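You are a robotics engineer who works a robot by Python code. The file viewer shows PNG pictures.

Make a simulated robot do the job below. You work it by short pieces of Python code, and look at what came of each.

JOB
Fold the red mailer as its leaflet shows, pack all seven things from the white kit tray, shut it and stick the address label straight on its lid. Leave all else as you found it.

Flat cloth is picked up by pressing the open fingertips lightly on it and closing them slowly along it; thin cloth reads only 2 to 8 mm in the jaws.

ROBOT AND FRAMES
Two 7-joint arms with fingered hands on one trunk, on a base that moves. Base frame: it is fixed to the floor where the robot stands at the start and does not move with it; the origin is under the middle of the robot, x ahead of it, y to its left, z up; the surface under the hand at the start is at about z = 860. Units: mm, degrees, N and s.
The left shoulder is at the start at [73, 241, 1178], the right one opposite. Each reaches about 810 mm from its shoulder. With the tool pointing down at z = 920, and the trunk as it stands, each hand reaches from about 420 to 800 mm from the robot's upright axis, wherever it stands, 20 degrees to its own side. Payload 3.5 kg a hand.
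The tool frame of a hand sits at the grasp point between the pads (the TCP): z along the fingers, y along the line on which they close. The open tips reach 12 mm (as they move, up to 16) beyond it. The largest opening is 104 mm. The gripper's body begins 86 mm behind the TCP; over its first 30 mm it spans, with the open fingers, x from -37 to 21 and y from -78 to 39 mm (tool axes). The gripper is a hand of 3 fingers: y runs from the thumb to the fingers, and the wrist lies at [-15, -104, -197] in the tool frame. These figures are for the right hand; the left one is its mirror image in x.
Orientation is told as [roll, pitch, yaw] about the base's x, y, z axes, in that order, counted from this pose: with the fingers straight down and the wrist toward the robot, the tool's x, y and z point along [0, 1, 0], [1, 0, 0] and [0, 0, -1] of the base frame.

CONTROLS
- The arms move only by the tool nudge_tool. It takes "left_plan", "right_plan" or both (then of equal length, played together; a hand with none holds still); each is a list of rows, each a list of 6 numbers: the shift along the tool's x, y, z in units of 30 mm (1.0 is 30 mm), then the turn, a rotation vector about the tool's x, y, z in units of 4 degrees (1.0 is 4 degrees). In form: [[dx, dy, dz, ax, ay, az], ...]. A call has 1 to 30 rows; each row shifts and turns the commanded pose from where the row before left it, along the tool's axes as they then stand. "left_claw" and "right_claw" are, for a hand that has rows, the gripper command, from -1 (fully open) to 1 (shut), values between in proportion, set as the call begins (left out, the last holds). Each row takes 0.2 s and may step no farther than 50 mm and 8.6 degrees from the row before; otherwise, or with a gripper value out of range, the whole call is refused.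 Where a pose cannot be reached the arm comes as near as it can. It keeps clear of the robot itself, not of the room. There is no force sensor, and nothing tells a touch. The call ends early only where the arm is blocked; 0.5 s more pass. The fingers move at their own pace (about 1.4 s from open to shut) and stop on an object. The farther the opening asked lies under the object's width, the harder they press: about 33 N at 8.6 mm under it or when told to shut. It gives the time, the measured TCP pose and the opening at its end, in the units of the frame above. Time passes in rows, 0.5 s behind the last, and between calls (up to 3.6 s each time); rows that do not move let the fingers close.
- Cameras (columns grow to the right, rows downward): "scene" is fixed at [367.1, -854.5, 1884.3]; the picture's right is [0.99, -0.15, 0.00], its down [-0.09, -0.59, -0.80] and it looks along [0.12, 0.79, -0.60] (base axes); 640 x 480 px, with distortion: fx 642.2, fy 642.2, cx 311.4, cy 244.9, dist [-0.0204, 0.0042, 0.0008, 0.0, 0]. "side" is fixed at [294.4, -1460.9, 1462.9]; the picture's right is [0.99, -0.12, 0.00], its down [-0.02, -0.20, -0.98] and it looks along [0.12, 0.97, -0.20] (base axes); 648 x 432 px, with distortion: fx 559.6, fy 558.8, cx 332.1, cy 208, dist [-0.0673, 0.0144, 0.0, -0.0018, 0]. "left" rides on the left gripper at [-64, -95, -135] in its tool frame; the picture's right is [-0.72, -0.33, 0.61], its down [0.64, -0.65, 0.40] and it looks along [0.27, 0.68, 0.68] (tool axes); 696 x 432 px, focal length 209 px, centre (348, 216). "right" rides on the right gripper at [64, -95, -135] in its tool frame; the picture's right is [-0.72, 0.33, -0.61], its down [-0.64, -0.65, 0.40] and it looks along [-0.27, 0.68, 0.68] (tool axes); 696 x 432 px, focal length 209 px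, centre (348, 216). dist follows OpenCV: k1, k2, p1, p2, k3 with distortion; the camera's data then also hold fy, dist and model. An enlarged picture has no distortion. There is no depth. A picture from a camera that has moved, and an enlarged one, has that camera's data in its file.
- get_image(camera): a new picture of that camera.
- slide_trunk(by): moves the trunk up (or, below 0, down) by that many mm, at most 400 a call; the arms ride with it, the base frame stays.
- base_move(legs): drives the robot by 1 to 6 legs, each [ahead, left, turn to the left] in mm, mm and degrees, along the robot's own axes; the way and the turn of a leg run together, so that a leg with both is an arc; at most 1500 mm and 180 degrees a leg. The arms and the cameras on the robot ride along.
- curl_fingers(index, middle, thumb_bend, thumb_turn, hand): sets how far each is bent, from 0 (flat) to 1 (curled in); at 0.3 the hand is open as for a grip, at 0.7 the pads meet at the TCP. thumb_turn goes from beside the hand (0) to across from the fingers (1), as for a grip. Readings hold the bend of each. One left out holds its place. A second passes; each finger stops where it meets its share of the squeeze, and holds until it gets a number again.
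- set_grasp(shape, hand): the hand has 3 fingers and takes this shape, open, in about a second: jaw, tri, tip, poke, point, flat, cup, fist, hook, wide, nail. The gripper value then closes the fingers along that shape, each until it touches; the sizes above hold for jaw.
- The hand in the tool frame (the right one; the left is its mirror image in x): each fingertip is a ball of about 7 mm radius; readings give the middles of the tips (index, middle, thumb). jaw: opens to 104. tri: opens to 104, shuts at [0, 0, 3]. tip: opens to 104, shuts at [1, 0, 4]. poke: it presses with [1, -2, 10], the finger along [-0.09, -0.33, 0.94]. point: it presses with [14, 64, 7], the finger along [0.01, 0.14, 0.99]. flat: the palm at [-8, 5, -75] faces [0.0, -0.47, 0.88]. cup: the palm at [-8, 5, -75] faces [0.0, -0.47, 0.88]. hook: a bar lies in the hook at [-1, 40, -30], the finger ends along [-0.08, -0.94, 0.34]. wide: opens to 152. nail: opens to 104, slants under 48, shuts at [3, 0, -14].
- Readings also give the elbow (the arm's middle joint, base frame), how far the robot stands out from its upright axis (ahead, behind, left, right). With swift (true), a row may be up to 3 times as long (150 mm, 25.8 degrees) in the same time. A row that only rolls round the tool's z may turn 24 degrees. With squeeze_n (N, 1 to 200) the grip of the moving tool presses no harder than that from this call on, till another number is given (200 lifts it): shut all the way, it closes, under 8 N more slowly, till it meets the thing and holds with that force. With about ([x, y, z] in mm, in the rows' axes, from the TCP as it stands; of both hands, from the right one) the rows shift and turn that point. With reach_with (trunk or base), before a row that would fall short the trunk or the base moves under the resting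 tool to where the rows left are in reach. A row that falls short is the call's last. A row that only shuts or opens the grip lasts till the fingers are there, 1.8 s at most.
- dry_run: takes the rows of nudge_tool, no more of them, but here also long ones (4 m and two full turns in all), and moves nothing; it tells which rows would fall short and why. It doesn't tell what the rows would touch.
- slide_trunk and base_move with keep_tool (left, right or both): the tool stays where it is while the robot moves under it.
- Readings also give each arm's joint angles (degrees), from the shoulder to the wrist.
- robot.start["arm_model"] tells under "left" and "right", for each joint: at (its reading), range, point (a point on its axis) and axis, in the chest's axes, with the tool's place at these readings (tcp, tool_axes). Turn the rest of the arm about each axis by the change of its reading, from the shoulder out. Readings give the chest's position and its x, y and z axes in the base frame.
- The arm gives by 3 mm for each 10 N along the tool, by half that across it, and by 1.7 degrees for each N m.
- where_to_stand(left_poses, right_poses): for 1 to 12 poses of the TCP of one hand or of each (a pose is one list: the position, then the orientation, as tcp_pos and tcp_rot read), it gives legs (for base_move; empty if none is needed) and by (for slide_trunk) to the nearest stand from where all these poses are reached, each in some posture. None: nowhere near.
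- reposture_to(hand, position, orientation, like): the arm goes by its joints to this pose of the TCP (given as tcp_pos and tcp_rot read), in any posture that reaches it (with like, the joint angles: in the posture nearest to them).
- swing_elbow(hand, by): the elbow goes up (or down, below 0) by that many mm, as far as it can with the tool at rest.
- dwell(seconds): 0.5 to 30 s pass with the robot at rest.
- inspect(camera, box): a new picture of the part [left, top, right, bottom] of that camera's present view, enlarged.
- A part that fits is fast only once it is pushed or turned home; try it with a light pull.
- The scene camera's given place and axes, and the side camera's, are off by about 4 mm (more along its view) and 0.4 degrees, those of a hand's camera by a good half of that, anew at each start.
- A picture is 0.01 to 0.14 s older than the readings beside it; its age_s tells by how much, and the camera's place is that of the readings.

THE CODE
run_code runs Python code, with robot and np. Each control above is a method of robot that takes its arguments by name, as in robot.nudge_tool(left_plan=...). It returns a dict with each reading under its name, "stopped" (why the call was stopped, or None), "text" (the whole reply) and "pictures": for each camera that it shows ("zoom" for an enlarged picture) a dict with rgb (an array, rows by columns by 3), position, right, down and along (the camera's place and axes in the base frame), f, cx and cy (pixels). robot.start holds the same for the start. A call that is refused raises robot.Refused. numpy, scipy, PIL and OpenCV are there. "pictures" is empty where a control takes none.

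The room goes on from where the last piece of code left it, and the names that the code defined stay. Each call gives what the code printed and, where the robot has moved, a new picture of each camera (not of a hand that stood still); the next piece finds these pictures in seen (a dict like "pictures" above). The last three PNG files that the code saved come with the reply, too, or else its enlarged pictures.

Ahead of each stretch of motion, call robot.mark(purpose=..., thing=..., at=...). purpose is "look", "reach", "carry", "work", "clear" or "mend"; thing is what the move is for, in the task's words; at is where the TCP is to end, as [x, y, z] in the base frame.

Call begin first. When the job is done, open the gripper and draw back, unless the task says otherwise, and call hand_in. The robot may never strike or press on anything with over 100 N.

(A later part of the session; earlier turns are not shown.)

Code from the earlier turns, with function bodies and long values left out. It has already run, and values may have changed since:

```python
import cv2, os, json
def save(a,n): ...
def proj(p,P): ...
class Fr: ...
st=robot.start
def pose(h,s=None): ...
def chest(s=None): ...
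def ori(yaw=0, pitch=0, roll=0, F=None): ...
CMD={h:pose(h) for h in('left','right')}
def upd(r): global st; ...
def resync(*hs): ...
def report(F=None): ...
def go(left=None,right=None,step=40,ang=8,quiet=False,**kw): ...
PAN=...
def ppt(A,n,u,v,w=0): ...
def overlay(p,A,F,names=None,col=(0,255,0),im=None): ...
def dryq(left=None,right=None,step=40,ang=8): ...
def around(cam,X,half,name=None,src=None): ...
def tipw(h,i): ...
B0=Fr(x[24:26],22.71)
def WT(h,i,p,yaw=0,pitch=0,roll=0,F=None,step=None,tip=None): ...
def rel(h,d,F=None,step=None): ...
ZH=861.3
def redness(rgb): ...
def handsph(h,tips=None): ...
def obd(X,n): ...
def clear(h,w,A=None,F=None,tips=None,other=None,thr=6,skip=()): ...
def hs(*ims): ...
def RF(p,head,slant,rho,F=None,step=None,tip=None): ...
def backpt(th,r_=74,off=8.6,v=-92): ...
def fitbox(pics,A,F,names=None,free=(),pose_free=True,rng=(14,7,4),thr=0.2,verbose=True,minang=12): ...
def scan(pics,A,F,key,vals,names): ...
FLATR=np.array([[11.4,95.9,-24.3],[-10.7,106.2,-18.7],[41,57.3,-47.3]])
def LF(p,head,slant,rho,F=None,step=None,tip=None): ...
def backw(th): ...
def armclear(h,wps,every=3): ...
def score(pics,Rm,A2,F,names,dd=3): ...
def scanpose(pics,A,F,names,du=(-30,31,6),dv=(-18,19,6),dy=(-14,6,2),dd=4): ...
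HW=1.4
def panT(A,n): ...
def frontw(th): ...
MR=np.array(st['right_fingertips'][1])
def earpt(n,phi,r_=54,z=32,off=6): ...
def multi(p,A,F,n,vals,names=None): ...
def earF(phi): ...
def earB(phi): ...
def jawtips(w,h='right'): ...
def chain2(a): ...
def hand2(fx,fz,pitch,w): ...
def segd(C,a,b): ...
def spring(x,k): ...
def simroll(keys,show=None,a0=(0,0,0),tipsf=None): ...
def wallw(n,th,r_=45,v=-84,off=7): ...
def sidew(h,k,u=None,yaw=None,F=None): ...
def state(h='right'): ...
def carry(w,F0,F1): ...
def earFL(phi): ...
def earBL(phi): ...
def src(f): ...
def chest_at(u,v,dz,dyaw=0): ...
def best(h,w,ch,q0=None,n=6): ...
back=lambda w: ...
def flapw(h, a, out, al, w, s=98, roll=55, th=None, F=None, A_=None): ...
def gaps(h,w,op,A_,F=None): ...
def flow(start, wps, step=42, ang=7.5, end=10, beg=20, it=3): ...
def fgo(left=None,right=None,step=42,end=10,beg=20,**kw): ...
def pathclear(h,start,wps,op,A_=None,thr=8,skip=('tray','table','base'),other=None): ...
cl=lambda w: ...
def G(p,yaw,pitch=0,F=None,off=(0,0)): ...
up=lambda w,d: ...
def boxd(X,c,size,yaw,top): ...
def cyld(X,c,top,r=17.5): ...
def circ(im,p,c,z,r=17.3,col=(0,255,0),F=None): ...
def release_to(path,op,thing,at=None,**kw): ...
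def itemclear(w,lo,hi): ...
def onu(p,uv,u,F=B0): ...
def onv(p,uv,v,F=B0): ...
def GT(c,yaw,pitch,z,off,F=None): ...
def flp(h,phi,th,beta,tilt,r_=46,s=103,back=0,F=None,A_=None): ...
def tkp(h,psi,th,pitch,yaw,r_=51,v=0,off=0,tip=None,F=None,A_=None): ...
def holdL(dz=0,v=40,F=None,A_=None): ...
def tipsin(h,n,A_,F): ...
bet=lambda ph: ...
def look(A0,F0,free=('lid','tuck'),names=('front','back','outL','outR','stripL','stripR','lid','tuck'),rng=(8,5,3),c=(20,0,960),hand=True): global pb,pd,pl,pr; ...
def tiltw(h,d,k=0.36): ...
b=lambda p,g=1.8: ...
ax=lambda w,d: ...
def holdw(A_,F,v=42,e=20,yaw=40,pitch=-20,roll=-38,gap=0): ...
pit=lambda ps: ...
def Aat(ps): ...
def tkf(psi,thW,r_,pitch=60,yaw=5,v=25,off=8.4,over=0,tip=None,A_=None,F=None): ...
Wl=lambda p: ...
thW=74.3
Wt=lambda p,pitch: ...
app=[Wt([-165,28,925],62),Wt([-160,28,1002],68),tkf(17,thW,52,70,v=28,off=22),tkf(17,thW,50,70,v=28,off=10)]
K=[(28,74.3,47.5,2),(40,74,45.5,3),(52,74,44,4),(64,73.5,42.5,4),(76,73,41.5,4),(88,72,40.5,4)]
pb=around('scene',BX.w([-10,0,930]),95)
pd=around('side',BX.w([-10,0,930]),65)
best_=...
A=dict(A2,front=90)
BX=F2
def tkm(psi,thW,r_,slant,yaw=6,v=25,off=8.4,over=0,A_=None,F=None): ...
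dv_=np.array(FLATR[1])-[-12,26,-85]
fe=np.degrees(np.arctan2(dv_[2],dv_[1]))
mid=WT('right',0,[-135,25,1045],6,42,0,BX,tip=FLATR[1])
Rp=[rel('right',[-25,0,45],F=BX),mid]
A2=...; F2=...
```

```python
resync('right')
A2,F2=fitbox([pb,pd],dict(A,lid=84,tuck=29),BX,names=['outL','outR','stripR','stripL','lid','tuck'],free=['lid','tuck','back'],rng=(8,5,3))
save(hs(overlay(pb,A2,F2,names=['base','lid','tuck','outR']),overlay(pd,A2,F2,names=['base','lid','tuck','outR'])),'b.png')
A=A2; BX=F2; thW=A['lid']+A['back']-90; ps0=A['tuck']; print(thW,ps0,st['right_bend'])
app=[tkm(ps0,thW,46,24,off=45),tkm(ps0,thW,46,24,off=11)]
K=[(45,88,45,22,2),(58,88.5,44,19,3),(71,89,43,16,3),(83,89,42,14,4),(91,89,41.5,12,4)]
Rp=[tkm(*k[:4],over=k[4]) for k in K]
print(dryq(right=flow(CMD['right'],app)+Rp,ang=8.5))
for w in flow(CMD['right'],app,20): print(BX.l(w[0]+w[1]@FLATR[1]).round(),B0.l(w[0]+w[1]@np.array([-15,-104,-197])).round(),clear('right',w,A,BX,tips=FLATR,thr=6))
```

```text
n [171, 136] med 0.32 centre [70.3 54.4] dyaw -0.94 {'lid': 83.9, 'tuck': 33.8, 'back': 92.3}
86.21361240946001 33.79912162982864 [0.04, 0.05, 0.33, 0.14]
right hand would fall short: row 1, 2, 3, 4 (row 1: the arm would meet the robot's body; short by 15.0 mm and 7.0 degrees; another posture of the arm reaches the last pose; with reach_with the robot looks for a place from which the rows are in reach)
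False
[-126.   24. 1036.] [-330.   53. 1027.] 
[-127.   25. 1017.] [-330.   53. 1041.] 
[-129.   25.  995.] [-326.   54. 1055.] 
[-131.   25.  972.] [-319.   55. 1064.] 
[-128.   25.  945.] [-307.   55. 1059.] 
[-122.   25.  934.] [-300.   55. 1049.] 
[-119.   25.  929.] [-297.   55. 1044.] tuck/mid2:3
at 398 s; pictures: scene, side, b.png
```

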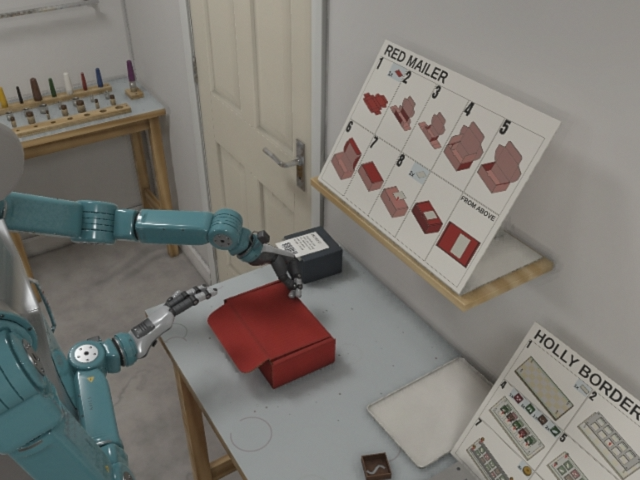

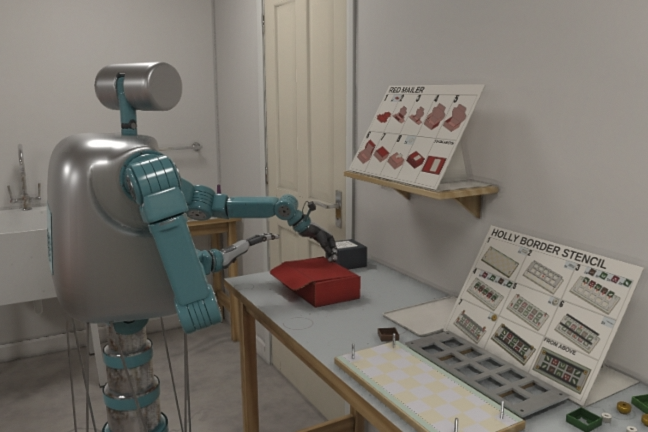

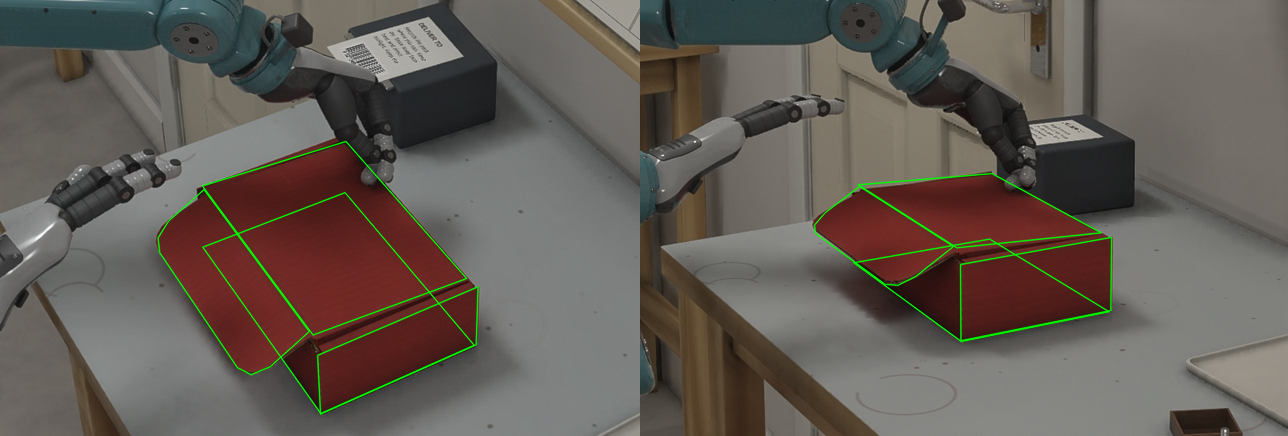

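```python
YW=18
app=[WT('right',0,[-108,25,1020],14,40,0,BX,tip=FLATR[1]),tkm(ps0,thW,44,26,YW,off=38),tkm(ps0,thW,46,24,YW,off=11)]
Rp=[tkm(*k[:4],YW,over=k[4]) for k in K]
print(dryq(right=flow(CMD['right'],app)+Rp,ang=8.5))
for w in flow(CMD['right'],app,20): print(BX.l(w[0]+w[1]@FLATR[1]).round(),B0.l(w[0]+w[1]@np.array([-15,-104,-197])).round(),clear('right',w,A,BX,tips=FLATR,thr=6))
```

```text
every row is in reach
True
[-117.   24. 1036.] [-317.   32. 1017.] 
[-112.   25. 1018.] [-309.   18. 1028.] 
[-113.   25. 1002.] [-306.   11. 1042.] 
[-119.   25.  984.] [-303.    8. 1056.] 
[-124.   25.  964.] [-298.    6. 1067.] 
[-125.   25.  942.] [-291.    5. 1061.] 
[-121.   25.  933.] [-288.    4. 1050.] 
[-119.   25.  929.] [-286.    4. 1044.] tuck/mid2:3
at 398 s; pictures: scene, side
```

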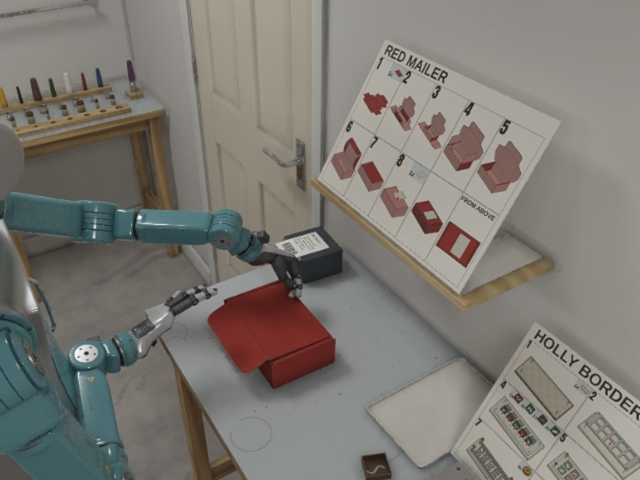

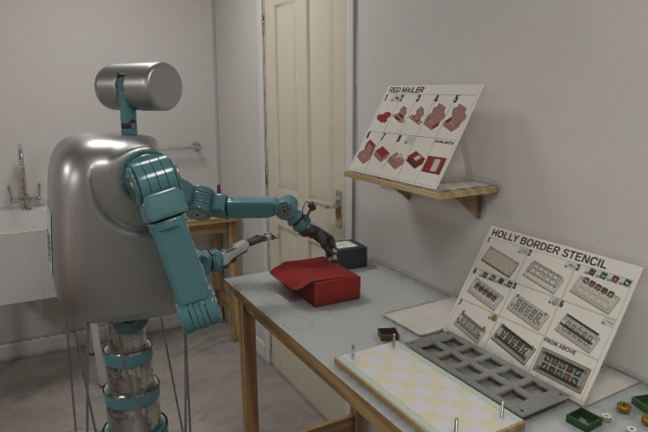

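```python
cur=BX.l(tipw('left',1)); eL=np.array([1.3,-0.6,0.]); tcp=BX.l(pose('left')[0]); offm=cur-tcp; print(offm)
ed=ppt(A,'back',143.5,0,0)
Wm=lambda p:(BX.w(np.array(p,float)-offm-eL),CMD['left'][1])
Lp=[Wm([64,41,955]),Wm([92,41,955]),Wm([ed[0]+15,41,931]),Wm([ed[0]+9.5,41,929.5])]
print(clear('left',Lp[-1],A,BX,thr=8))
robot.mark(purpose='reach',thing='tuck flap of the lid, left finger behind the box',at=[float(v) for v in app[-1][0]])
r=go(left=flow(CMD['left'],Lp,16,end=6,beg=10),right=flow(CMD['right'],app[:1]+[tkm(ps0,76,44,26,YW,off=22)]),ang=8.5,right_claw=-1.0)
A2,F2=look(dict(A,lid=78),BX,free=('lid','tuck','back'),names=('outL','outR','stripR','stripL','lid','tuck'),hand=False,rng=(14,8,4,3),c=(-10,0,930))
print([F2.l(tipw('left',i)).round(1) for i in range(3)],ppt(A2,'back',143.5,0,0),st['right_fingertips'])
save(hs(overlay(pb,A2,F2,names=['base','lid','tuck','outR']),overlay(pd,A2,F2,names=['base','lid','tuck','outR'])),'b.png')
z1=around('scene',F2.w([75,42,935]),25); save(b(z1,1.4),'a.png')
```

```text
[-10.6   5.   -2.6]
back/mid2:0 lid/mid2:2
left tcp [164.9  88.7 932.4] err [ 2.1 -0.7  0.3] [ 0.1 -0.   0.2] w 0.3 tips [164.5  82.2 936.1] [154.4  93.9 929.8] [172.9  95.5 930.3] q [ 61  10 -56  51  41 -47  80]
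right tcp [-144.4   61.   931.5] err [ 0.8 -1.6  0.8] [ 0.  -0.   0.3] w 0.0 tips [-65.7  98.3 974.2] [-45.2  80.4 976.6] [-115.4  112.1  989.7] q [ 23  16 -66 125 -16 -86  51]
n [136, 56] med 0.31 centre [70.9 54.6] dyaw -1.20 {'lid': 70.9, 'tuck': 66.1, 'back': 93.1}
[array([ 93.1,  29.5, 936.1]), array([ 82.6,  41.1, 929.8]), array([101.2,  43. , 930.3])] [ 72.2   0.  931.7] [[12.1, 93.9, -21.2], [-11.1, 108.3, -20.2], [40.1, 55.5, -46.5]]
at 399 s; pictures: scene, right, left, side, b.png, a.png
```

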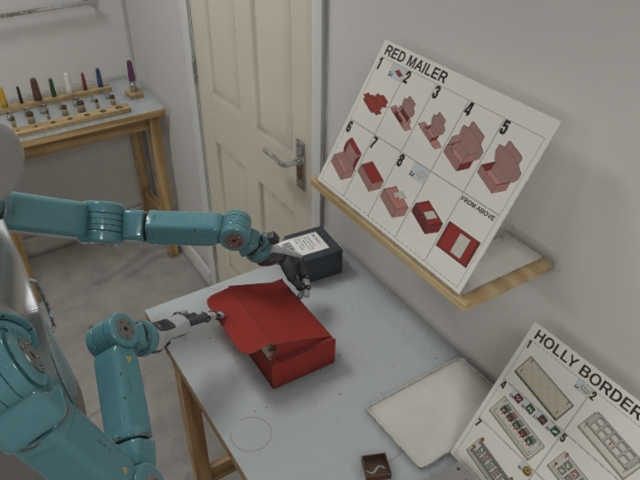

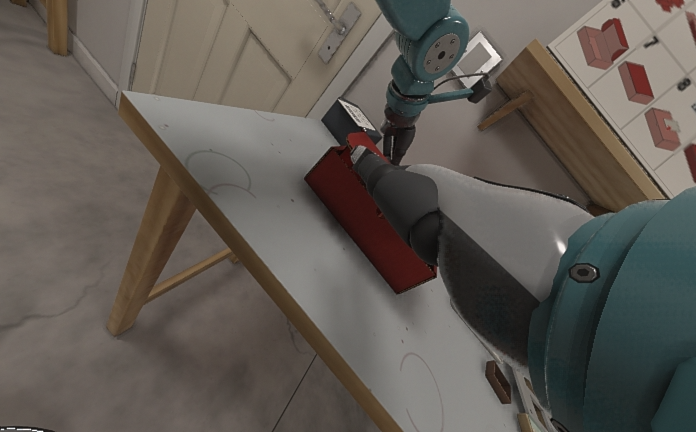

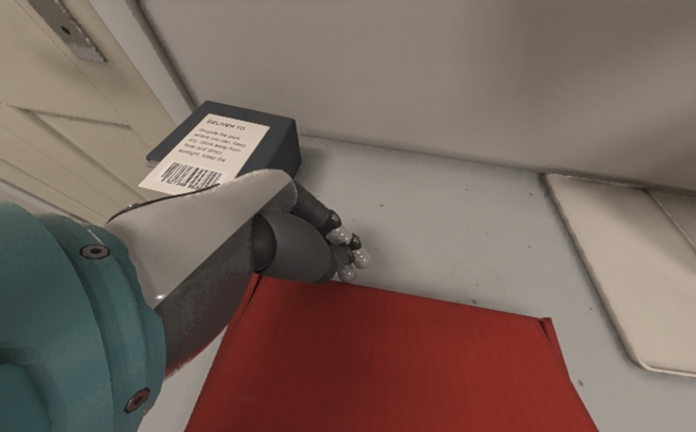

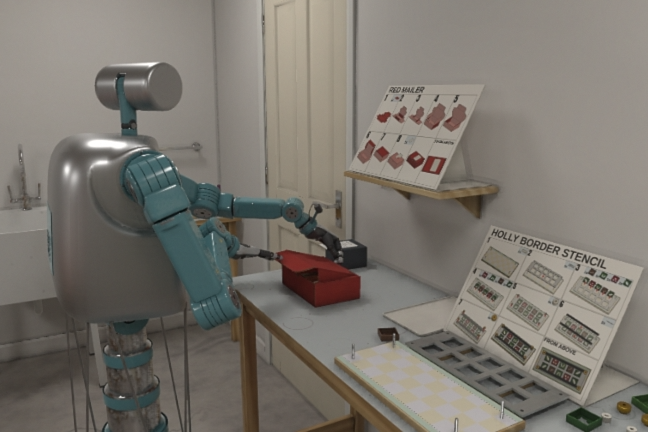

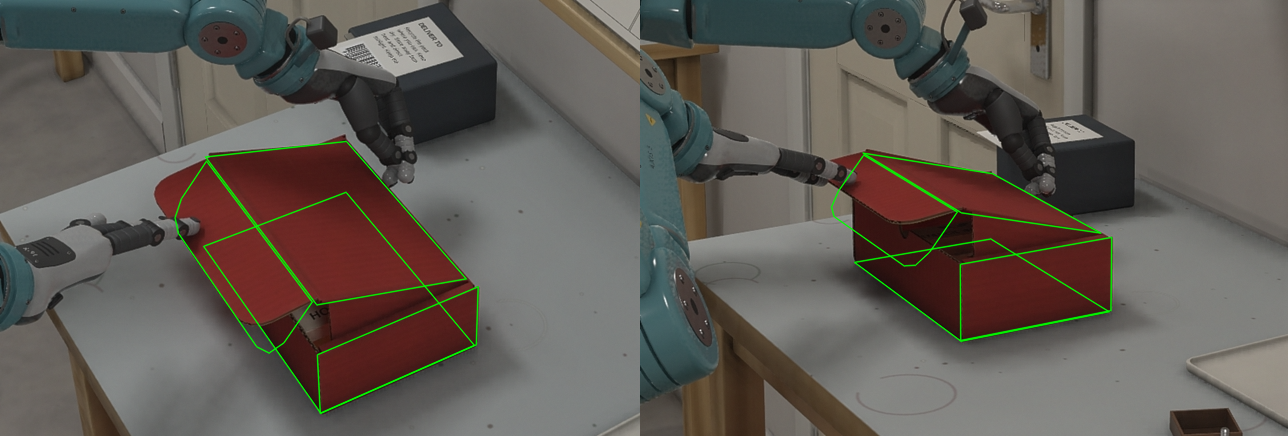

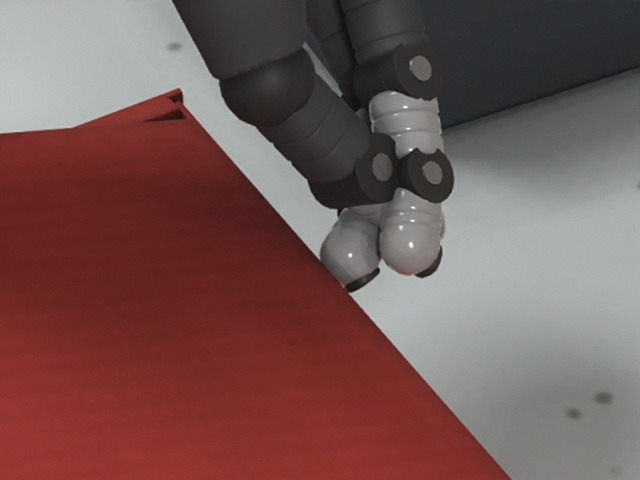

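```python
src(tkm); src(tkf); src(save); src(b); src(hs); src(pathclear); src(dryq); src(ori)
A1,F1=look(dict(A,lid=72,tuck=33),F2,free=('lid','tuck'),rng=(5,4,3),hand=False)
report(F1)
save(hs([b(pb,1.3),b(pd,1.3)]),'a.png')
```

```text
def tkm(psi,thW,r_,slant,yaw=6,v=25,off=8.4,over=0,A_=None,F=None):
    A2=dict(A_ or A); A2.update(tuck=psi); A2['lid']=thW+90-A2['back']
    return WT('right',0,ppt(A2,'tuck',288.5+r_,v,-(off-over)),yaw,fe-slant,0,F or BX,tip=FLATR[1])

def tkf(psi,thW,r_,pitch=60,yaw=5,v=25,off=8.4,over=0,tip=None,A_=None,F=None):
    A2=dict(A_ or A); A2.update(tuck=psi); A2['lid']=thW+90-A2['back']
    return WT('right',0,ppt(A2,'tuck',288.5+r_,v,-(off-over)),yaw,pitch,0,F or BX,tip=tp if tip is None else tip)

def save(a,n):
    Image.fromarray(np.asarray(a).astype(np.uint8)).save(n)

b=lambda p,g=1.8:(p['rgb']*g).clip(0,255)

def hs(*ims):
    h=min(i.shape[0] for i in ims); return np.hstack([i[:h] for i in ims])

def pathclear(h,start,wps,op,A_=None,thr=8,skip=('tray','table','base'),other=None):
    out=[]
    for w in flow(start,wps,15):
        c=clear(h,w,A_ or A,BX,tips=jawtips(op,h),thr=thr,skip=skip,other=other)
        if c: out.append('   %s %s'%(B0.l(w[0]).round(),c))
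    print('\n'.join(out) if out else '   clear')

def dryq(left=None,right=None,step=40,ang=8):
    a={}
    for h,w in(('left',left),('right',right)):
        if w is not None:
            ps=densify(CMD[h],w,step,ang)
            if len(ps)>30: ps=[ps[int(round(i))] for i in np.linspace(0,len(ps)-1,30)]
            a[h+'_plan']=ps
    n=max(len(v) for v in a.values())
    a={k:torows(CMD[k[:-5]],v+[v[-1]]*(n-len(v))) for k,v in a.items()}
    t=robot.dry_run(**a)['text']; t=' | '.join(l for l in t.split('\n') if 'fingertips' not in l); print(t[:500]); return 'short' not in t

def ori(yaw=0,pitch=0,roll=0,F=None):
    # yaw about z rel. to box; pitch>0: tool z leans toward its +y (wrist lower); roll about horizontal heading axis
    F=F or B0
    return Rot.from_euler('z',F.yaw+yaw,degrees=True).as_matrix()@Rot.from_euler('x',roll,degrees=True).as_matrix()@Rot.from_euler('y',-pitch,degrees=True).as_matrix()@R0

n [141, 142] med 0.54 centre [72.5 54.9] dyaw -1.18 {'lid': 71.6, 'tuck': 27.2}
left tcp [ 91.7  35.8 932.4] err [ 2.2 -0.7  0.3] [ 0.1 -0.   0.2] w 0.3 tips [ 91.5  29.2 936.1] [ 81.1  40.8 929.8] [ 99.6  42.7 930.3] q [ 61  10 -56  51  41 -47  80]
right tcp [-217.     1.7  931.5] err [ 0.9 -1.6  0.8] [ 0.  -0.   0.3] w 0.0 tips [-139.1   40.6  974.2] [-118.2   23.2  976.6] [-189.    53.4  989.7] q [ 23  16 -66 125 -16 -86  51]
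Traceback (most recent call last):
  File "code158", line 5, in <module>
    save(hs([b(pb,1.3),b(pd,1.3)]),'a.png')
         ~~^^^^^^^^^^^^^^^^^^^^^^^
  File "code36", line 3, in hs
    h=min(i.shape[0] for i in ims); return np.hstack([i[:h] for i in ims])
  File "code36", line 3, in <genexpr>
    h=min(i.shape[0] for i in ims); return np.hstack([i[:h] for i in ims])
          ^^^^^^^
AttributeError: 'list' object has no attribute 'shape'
at 399 s; pictures: 710_zoom.png, 711_zoom.png, 712_zoom.png
```

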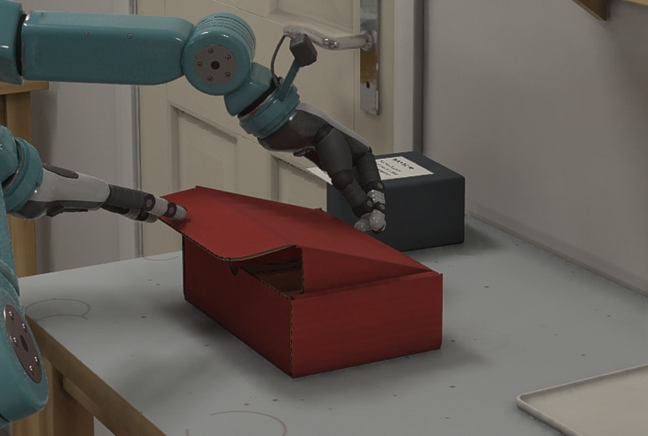

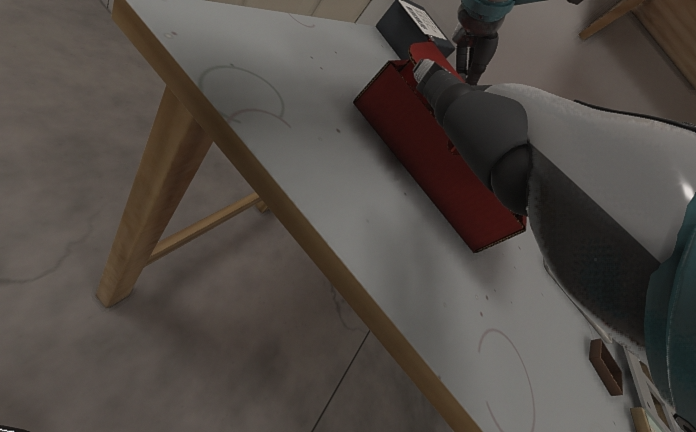

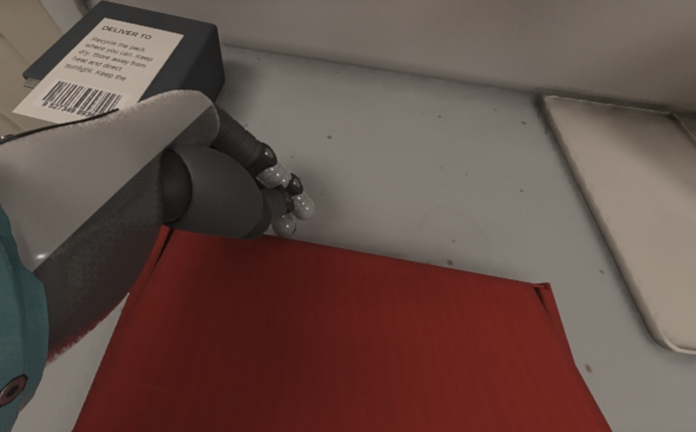

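```python
A1,F1=look(dict(A,lid=72,tuck=33),F2,free=('lid','tuck','back'),rng=(4,3,3),hand=True)
nm=['front','back','outL','outR','lid','tuck']
save(hs(overlay(dict(pb,rgb=b(pb,1.3)),A1,F1,nm),overlay(dict(pd,rgb=b(pd,1.3)),A1,F1,nm)),'a.png')
save(hs(b(pb,1.3),b(pd,1.3)),'b.png')
print(PAN['lid'],PAN['tuck'],PAN['front'],PAN['back'],PAN['flapR'],HW,ZH)
```

```text
n [121, 131, 107, 86] med 0.6 centre [71.6 54.8] dyaw -1.56 {'lid': 69.6, 'tuck': 31.1, 'back': 94.2}
('back', (143.5, 0), (0, -1), [(143.5, -105), (288.5, -105), (288.5, 105), (143.5, 105)]) ('lid', (288.5, 0), (0, -1), [(288.5, -100), (330, -100), (346, -93), (352, -78), (352, 78), (346, 93), (330, 100), (288.5, 100)]) ('base', (-74.5, 0), (0, 1), [(-74.5, -113), (-143.5, -113), (-143.5, 113), (-74.5, 113)]) ('base', (74.5, 0), (0, -1), [(74.5, -113), (143.5, -113), (143.5, 113), (74.5, 113)]) ('lid', (0, -104), (-1, 0), [(146.5, -104), (148.5, -115), (156.5, -127.5), (172.5, -143.5), (190, -155), (208, -164.5), (260.3, -164.5), (281.5, -104)]) 1.4 861.3
at 399 s; pictures: a.png, b.png
```

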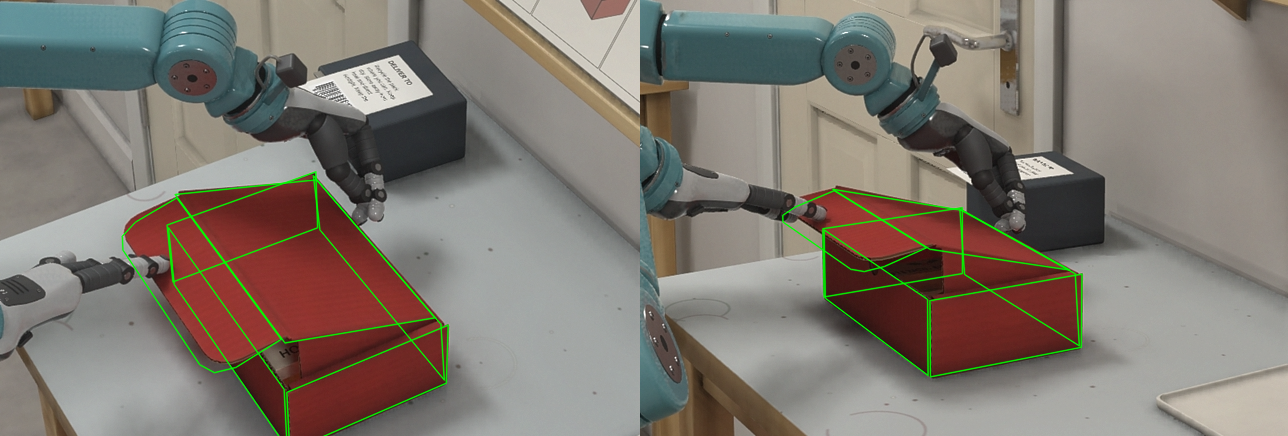

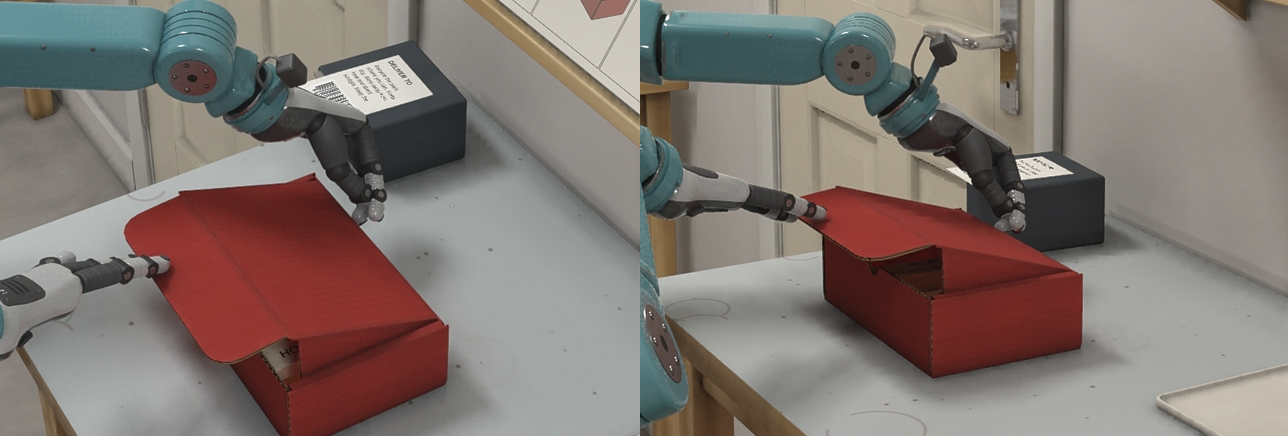

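```python
for t0 in (15,22,28):
    A1,F1=fitbox([pb,pd],dict(A,lid=70,tuck=t0,back=93.5),F2,names=['front','back','outL','outR','stripL','stripR','lid','tuck'],free=['lid','tuck','back'],rng=(5,4,3))
A1,F1=fitbox([pb,pd],dict(A,lid=70,tuck=20,back=93.5),F2,names=['front','back','outL','outR','stripL','stripR','lid','tuck'],free=['lid','tuck','back'],rng=(5,4,3))
save(hs(overlay(dict(pb,rgb=b(pb,1.3)),A1,F1,nm),overlay(dict(pd,rgb=b(pd,1.3)),A1,F1,nm)),'a.png')
print(tipsin('right','tuck',A1,F1))
```

```text
n [164, 148] med 0.41 centre [72.9 54.8] dyaw -1.14 {'lid': 71.6, 'tuck': 13.5, 'back': 92.9}
n [192, 164] med 0.38 centre [73.2 54.5] dyaw -0.87 {'lid': 70.7, 'tuck': 20.8, 'back': 92.9}
n [201, 157] med 0.4 centre [73.2 54.6] dyaw -0.90 {'lid': 70.8, 'tuck': 20.6, 'back': 93.0}
n [192, 164] med 0.38 centre [73.2 54.5] dyaw -0.87 {'lid': 70.7, 'tuck': 20.7, 'back': 92.9}
[array([71.1, 41.7, -5.7]), array([50.2, 24.1, -6.5]), array([119.6,  54.7, -25. ])]
at 399 s; pictures: a.png
```

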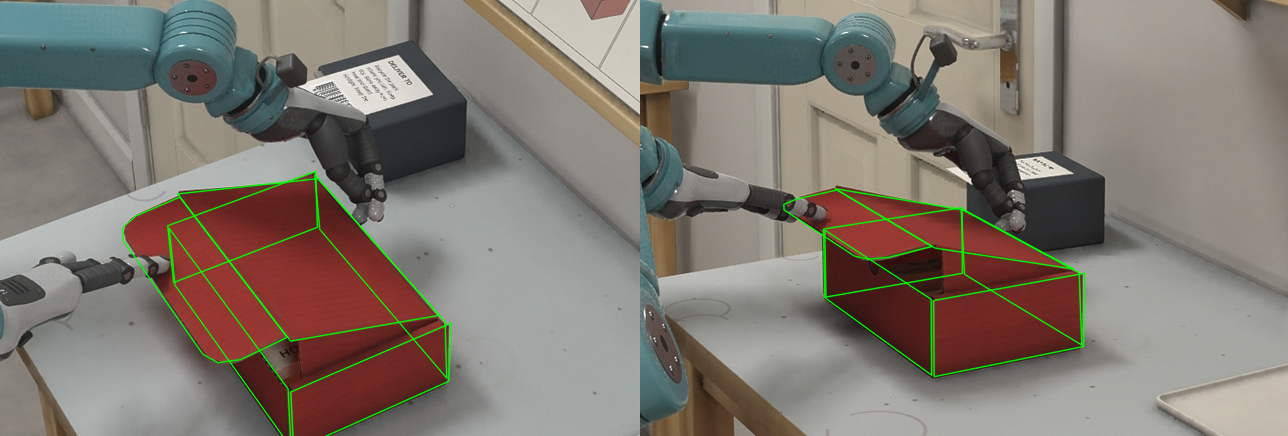

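```python
A=dict(A1); BX=Fr(B0.w([72.6,54.6,0])[:2],B0.yaw-1.0); print(B0.l(BX.c),BX.yaw-B0.yaw)
YW=18
K=[(22,80,48,26,0),(25,86,46,25,0),(34,87.5,45,24,1),(45,88,44,21,2),(58,88.5,43,18,3),(71,89,42,14,4),(83,89,41,11,5),(90,89,40,9,5)]
K2=[(91,82,40,6,6),(93,74,39,3,6),(98,66,39,0,7),(104,60,38,0,7),(113,59,38,0,7),(111,68,38,2,7)]
for k in K+K2:
    w=tkm(k[0],k[1],k[2],k[3],YW,over=k[4])
    A2=dict(A,tuck=k[0],lid=k[1]+90-A['back'])
    tipb=BX.l(w[0]+w[1]@np.array(FLATR[1])); wr=B0.l(w[0]+w[1]@np.array([-15,-104,-197.]))
    print(k,'tip',tipb.round(1),'wrist',wr.round(),clear('right',w,A2,BX,tips=FLATR,thr=10))
dryq(right=[tkm(k[0],k[1],k[2],k[3],YW,over=k[4]) for k in K+K2],step=15)
report(BX)
```

```text
[72.6 54.6  0. ] -1.0
(22, 80, 48, 26, 0) tip [-120.8   25.   956.4] wrist [-282.    6. 1080.] tuck/idx2:7 tuck/mid2:0
(25, 86, 46, 25, 0) tip [-120.1   25.   934.4] wrist [-283.    5. 1054.] tuck/idx2:9 tuck/mid2:0
(34, 87.5, 45, 24, 1) tip [-116.9   25.   921.9] wrist [-282.    4. 1037.] tuck/mid2:-1
(45, 88, 44, 21, 2) tip [-111.4   25.   912.4] wrist [-282.    3. 1014.] tuck/mid2:-2
(58, 88.5, 43, 18, 3) tip [-103.4   25.   903.3] wrist [-279.    1.  992.] tuck/mid2:-3
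(71, 89, 42, 14, 4) tip [-93.8  25.  896.7] wrist [-274.   -1.  967.] front/mid2:10 tuck/mid2:-4
(83, 89, 41, 11, 5) tip [-84.5  25.  894.2] wrist [-268.   -2.  950.] front/mid2:0 tuck/mid2:-5
(90, 89, 40, 9, 5) tip [-79.5  25.  894.2] wrist [-265.   -3.  941.] front/mid2:-5 tuck/mid2:-5
(91, 82, 40, 6, 6) tip [-81.3  25.  912.6] wrist [-269.   -3.  945.] front/mid2:-3 tuck/mid2:-6
(93, 74, 39, 3, 6) tip [-80.9  25.  934.4] wrist [-270.   -4.  952.] front/mid2:-3 tuck/mid2:-6
(98, 66, 39, 0, 7) tip [-74.9  25.  953.9] wrist [-264.   -4.  957.] tuck/idx2:9 tuck/mid2:-7
(104, 60, 38, 0, 7) tip [-67.8  25.  968.4] wrist [-257.   -4.  972.] tuck/idx2:9 tuck/mid2:-7
(113, 59, 38, 0, 7) tip [-61.4  25.  969. ] wrist [-251.   -4.  973.] tuck/mid2:-7
(111, 68, 38, 2, 7) tip [-66.9  25.  948. ] wrist [-256.   -4.  961.] front/idx2:9 front/mid2:8 tuck/mid2:-7
every row is in reach
left tcp [ 91.7  35.7 932.4] err [ 2.1 -0.7  0.3] [ 0.1 -0.   0.2] w 0.3 tips [ 91.4  29.2 936.1] [ 81.1  40.8 929.8] [ 99.6  42.6 930.3] q [ 61  10 -56  51  41 -47  80]
right tcp [-217.1    2.6  931.5] err [ 0.9 -1.6  0.8] [ 0.  -0.   0.3] w 0.0 tips [-139.    41.3  974.2] [-118.2   23.8  976.6] [-188.9   54.2  989.7] q [ 23  16 -66 125 -16 -86  51]
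at 399 s; pictures: scene, side
```

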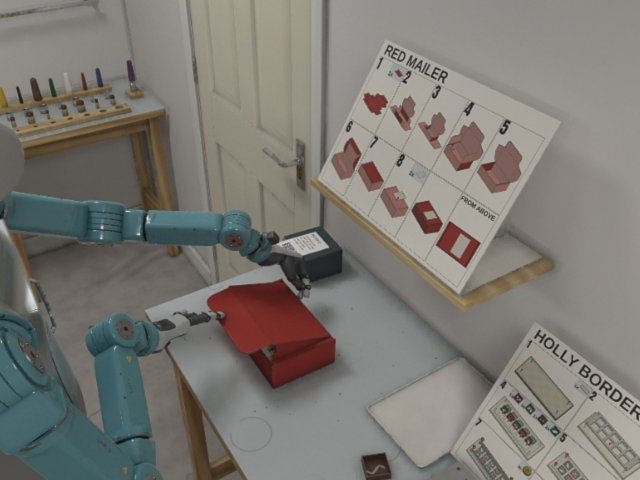

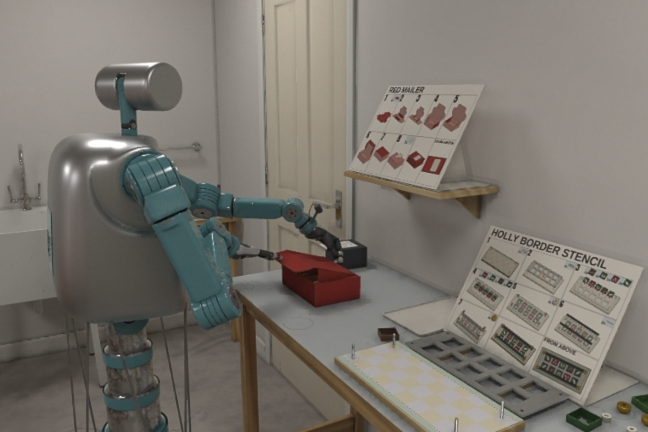

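```python
for sl in (9,5,2,-2,-6):
    w=tkm(90,89,39,sl,YW,over=5); A2=dict(A,tuck=90,lid=89+90-A['back'])
    print(sl,clear('right',w,A2,BX,tips=FLATR,thr=25,skip=('tuck','front','base','lid')), B0.l(w[0]+w[1]@np.array([64,-95,-135.])).round(), B0.l(w[0]+w[1]@np.array([-15,-104,-197.])).round())
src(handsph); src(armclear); print(FLATR)
```

```text
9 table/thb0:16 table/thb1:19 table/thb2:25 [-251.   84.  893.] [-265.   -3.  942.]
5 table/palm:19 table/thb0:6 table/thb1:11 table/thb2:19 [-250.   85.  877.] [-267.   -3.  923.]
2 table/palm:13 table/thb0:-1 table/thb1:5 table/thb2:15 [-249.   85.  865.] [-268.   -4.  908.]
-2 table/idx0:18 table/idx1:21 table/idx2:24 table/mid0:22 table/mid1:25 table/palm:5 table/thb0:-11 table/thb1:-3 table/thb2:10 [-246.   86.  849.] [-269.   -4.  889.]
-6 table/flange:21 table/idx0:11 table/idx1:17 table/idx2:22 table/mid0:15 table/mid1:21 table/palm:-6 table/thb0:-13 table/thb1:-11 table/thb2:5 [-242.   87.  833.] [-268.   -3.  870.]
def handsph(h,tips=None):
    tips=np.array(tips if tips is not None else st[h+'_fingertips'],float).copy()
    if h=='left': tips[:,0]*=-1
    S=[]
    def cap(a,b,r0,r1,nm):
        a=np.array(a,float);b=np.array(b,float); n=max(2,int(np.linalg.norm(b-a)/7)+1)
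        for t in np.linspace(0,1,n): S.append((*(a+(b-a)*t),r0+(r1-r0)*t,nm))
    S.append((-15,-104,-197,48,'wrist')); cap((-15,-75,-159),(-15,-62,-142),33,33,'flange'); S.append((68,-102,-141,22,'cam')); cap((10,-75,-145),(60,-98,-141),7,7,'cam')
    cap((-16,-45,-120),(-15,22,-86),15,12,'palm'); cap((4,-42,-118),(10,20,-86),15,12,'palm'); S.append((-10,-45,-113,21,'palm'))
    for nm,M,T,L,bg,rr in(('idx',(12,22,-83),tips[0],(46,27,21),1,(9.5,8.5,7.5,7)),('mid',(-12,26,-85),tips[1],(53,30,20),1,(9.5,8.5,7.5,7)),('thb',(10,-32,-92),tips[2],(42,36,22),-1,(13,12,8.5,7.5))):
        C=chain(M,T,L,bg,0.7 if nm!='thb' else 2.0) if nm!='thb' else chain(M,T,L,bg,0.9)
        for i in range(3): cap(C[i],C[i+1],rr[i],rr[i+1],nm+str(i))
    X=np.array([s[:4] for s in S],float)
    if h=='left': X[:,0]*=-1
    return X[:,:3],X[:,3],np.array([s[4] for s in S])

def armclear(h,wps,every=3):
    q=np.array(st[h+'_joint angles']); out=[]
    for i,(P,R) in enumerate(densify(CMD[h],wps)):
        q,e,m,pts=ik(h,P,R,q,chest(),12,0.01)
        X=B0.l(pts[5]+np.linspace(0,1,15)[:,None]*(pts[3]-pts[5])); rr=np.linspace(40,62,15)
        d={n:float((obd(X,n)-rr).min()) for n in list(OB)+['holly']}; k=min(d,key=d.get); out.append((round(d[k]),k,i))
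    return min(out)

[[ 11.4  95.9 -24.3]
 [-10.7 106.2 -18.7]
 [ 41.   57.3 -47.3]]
at 399 s; pictures: none, as the robot has not moved
```

```python
K=[(22,80,47,25,0),(25,86,45,23,0),(34,87.5,44,21,1),(45,88,43,18,2),(58,88.5,42,15,3),(71,89,41,12,4),(83,89,40,9,5),(89,89,39.5,8,5)]
wp=[tkm(k[0],k[1],k[2],k[3],YW,over=k[4]) for k in K]
robot.mark(purpose='work',thing='tuck flap of the red mailer',at=[float(x) for x in wp[-1][0]])
r=go(right=flow(CMD['right'],wp,step=11,end=6,beg=8),ang=8.5,quiet=True)
report(BX)
A1,F1=look(dict(A,lid=86,tuck=85),BX,free=('lid','tuck'),rng=(6,4,3),hand=False)
save(hs(b(pb,1.3),b(pd,1.3)),'b.png')
```

```text
left tcp [ 94.7  38.7 935.2] err [5.2 2.3 3.1] [-0.1 -0.5  0.5] w 0.3 tips [ 94.5  32.2 938.9] [ 83.9  43.7 933. ] [102.6  45.6 933.2] q [ 61   9 -56  50  41 -47  80]
right tcp [-167.6   12.   826.6] err [-7.4  1.7  3.3] [ 0.5 -2.7  0.9] w 0.0 tips [-109.6   45.   897. ] [-92.   29.7 907.8] [-162.1   56.6  896.1] q [ 16  17 -70  95 -54 -50  83]
n [108, 120] med 0.5 centre [78.2 58.7] dyaw 0.32 {'lid': 86.1, 'tuck': 76.0}
at 402 s; pictures: scene, right, left, side, b.png
```

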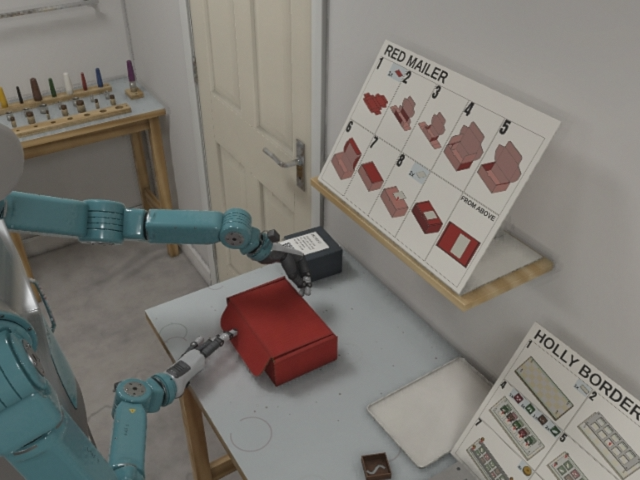

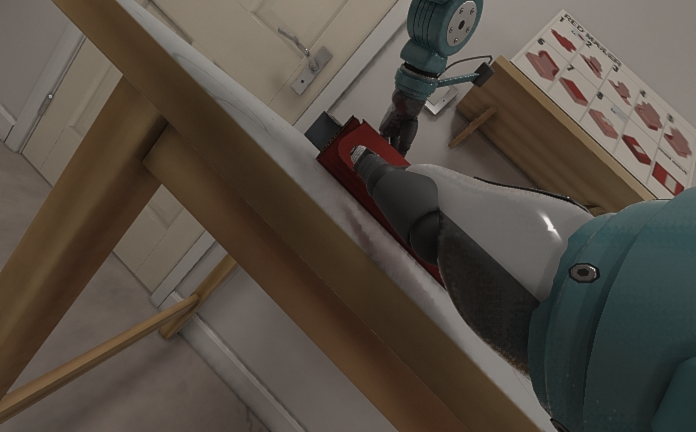

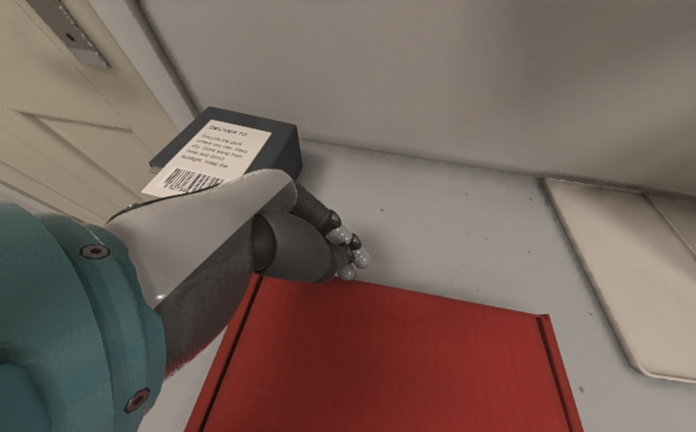

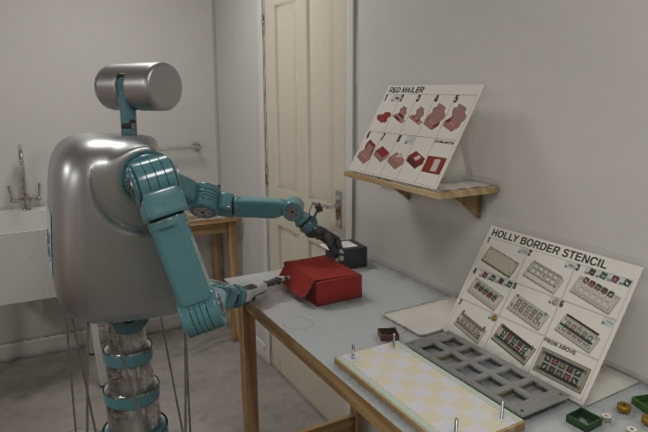

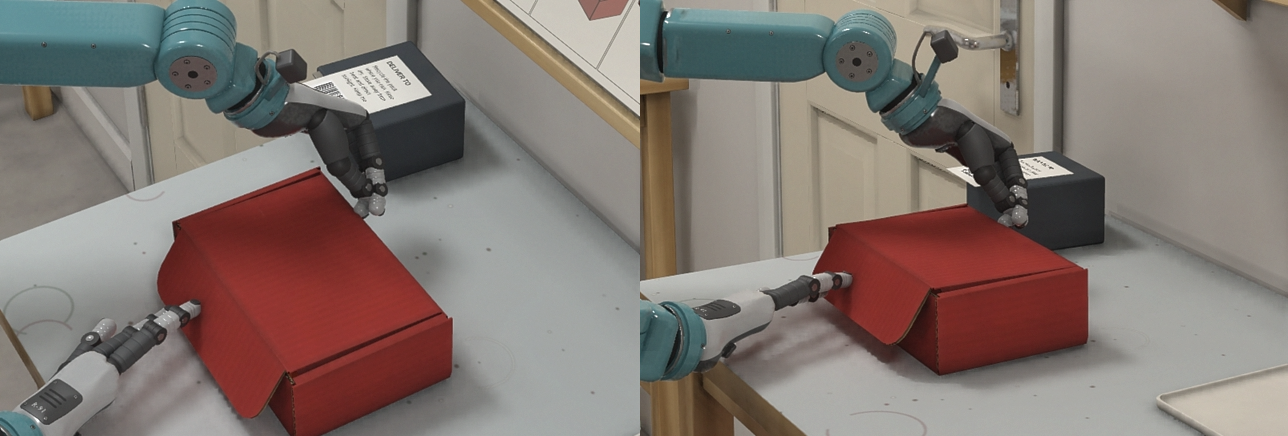

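```python
for t0 in (55,62,68):
    A1,F1=fitbox([pb,pd],dict(A,lid=86,tuck=t0,piv=-74.5),F1,names=['front','back','outL','outR','stripL','stripR','lid','tuck'],free=['lid','tuck','tilt','back'],rng=(5,4,3))
A1,F1=fitbox([pb,pd],dict(A,lid=86,tuck=60,piv=-74.5),F1,names=['front','back','outL','outR','stripL','stripR','lid','tuck'],free=['lid','tuck','tilt','back'],rng=(5,4,3))
save(hs(overlay(dict(pb,rgb=b(pb,1.3)),A1,F1,nm),overlay(dict(pd,rgb=b(pd,1.3)),A1,F1,nm)),'a.png')
print(tipsin('right','tuck',A1,F1)); report(F1)
q=around('side',F1.w([-70,0,905]),30); q2=around('scene',F1.w([-80,-20,905]),45)
save(hs(b(q,1.6),b(q2,1.6)),'b.png')
print(st['right_fingertips'], st['left_fingertips'])
```

```text
n [187, 203] med 0.45 centre [79.3 57.1] dyaw -1.32 {'lid': 87.9, 'tuck': 59.6, 'tilt': 1.0, 'back': 91.4}
n [191, 198] med 0.42 centre [79.4 57. ] dyaw -1.39 {'lid': 87.9, 'tuck': 59.5, 'tilt': 1.1, 'back': 91.4}
n [194, 196] med 0.4 centre [79.4 57. ] dyaw -1.42 {'lid': 87.9, 'tuck': 59.5, 'tilt': 1.1, 'back': 91.4}
n [192, 197] med 0.42 centre [79.4 56.9] dyaw -1.43 {'lid': 87.9, 'tuck': 59.5, 'tilt': 1.1, 'back': 91.4}
[array([ 53.2,  41.7, -17.5]), array([34.9, 26.5, -7.7]), array([ 80.3,  52.9, -62.7])]
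left tcp [ 87.6  36.9 935.2] err [5.2 2.3 3.1] [-0.1 -0.5  0.5] w 0.3 tips [ 87.4  30.4 938.9] [ 76.8  41.8 933. ] [ 95.5  43.9 933.2] q [ 61   9 -56  50  41 -47  80]
right tcp [-174.5    8.2  826.6] err [-7.4  1.7  3.3] [ 0.6 -2.7  0.9] w 0.0 tips [-116.7   41.7  897. ] [-99.   26.5 907.8] [-169.3   52.9  896.1] q [ 16  17 -70  95 -54 -50  83]
[[12.1, 93.9, -21.2], [-8.1, 109.6, -23.5], [40.1, 55.5, -46.5]] [[-6.1, -4.1, 1.6], [9.8, -6.4, -3.0], [1.4, 10.4, -2.1]]
at 402 s; pictures: a.png, b.png
```

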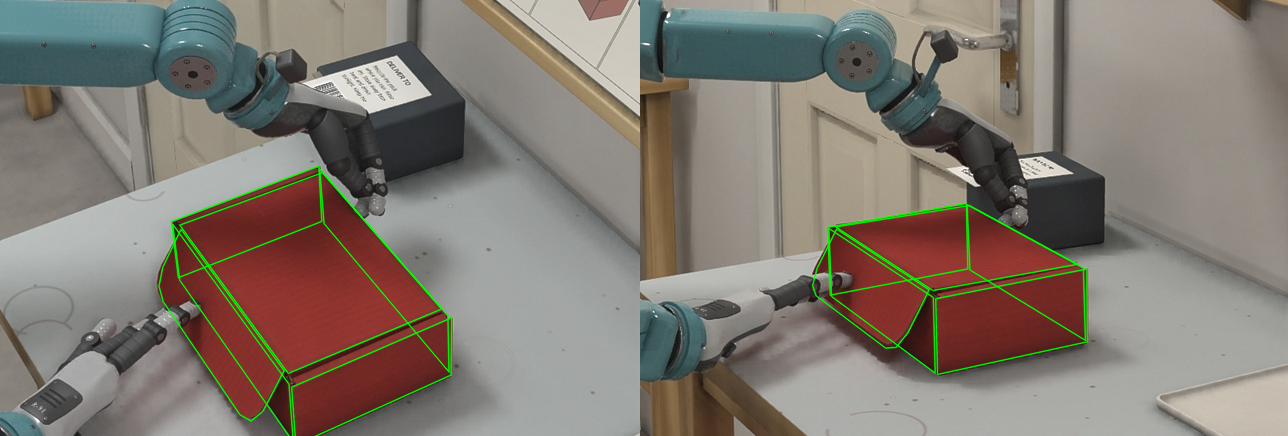

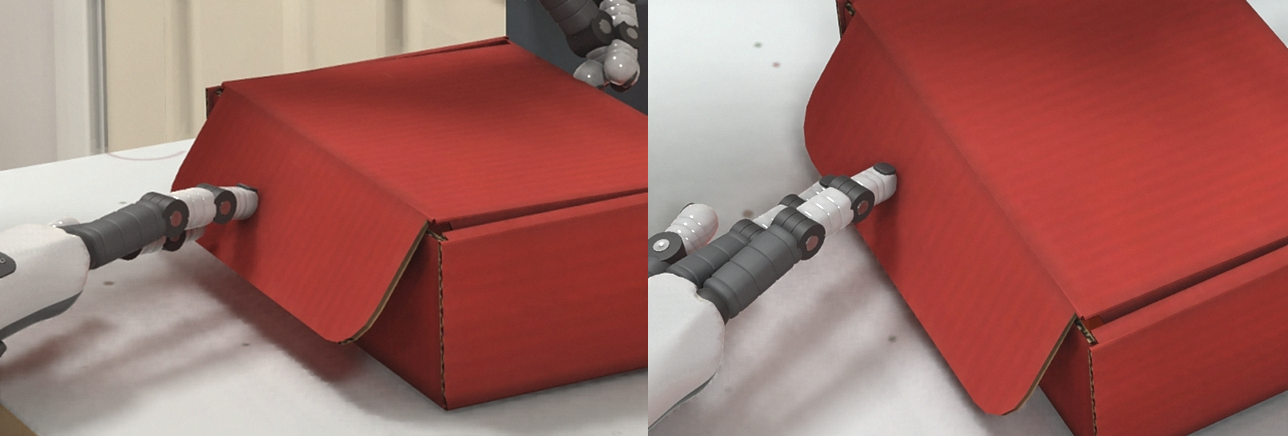

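```python
X=tipw('left',1)
q=around('side',X,22); q2=around('scene',X,26); q3=around('left',X,40)
def dots(p,pts,g=1.8):
    im=np.ascontiguousarray(b(p,g)).astype(np.uint8)
    for P in pts:
        uv=proj(p,P); rr=7*p['f']/((P-p['position'])@p['along']); cv2.circle(im,(int(uv[0]),int(uv[1])),int(rr),(255,255,0),1)
    return im
T=[tipw('left',i) for i in range(3)]
ims=[overlay(p,A1,F1,['back','lid'],im=dots(p,T)) for p in (q,q2,q3)]
save(hs(*ims),'a.png')
save(hs(b(q),b(q2),b(q3)),'b.png')
```

```text
at 402 s; pictures: a.png, b.png
```

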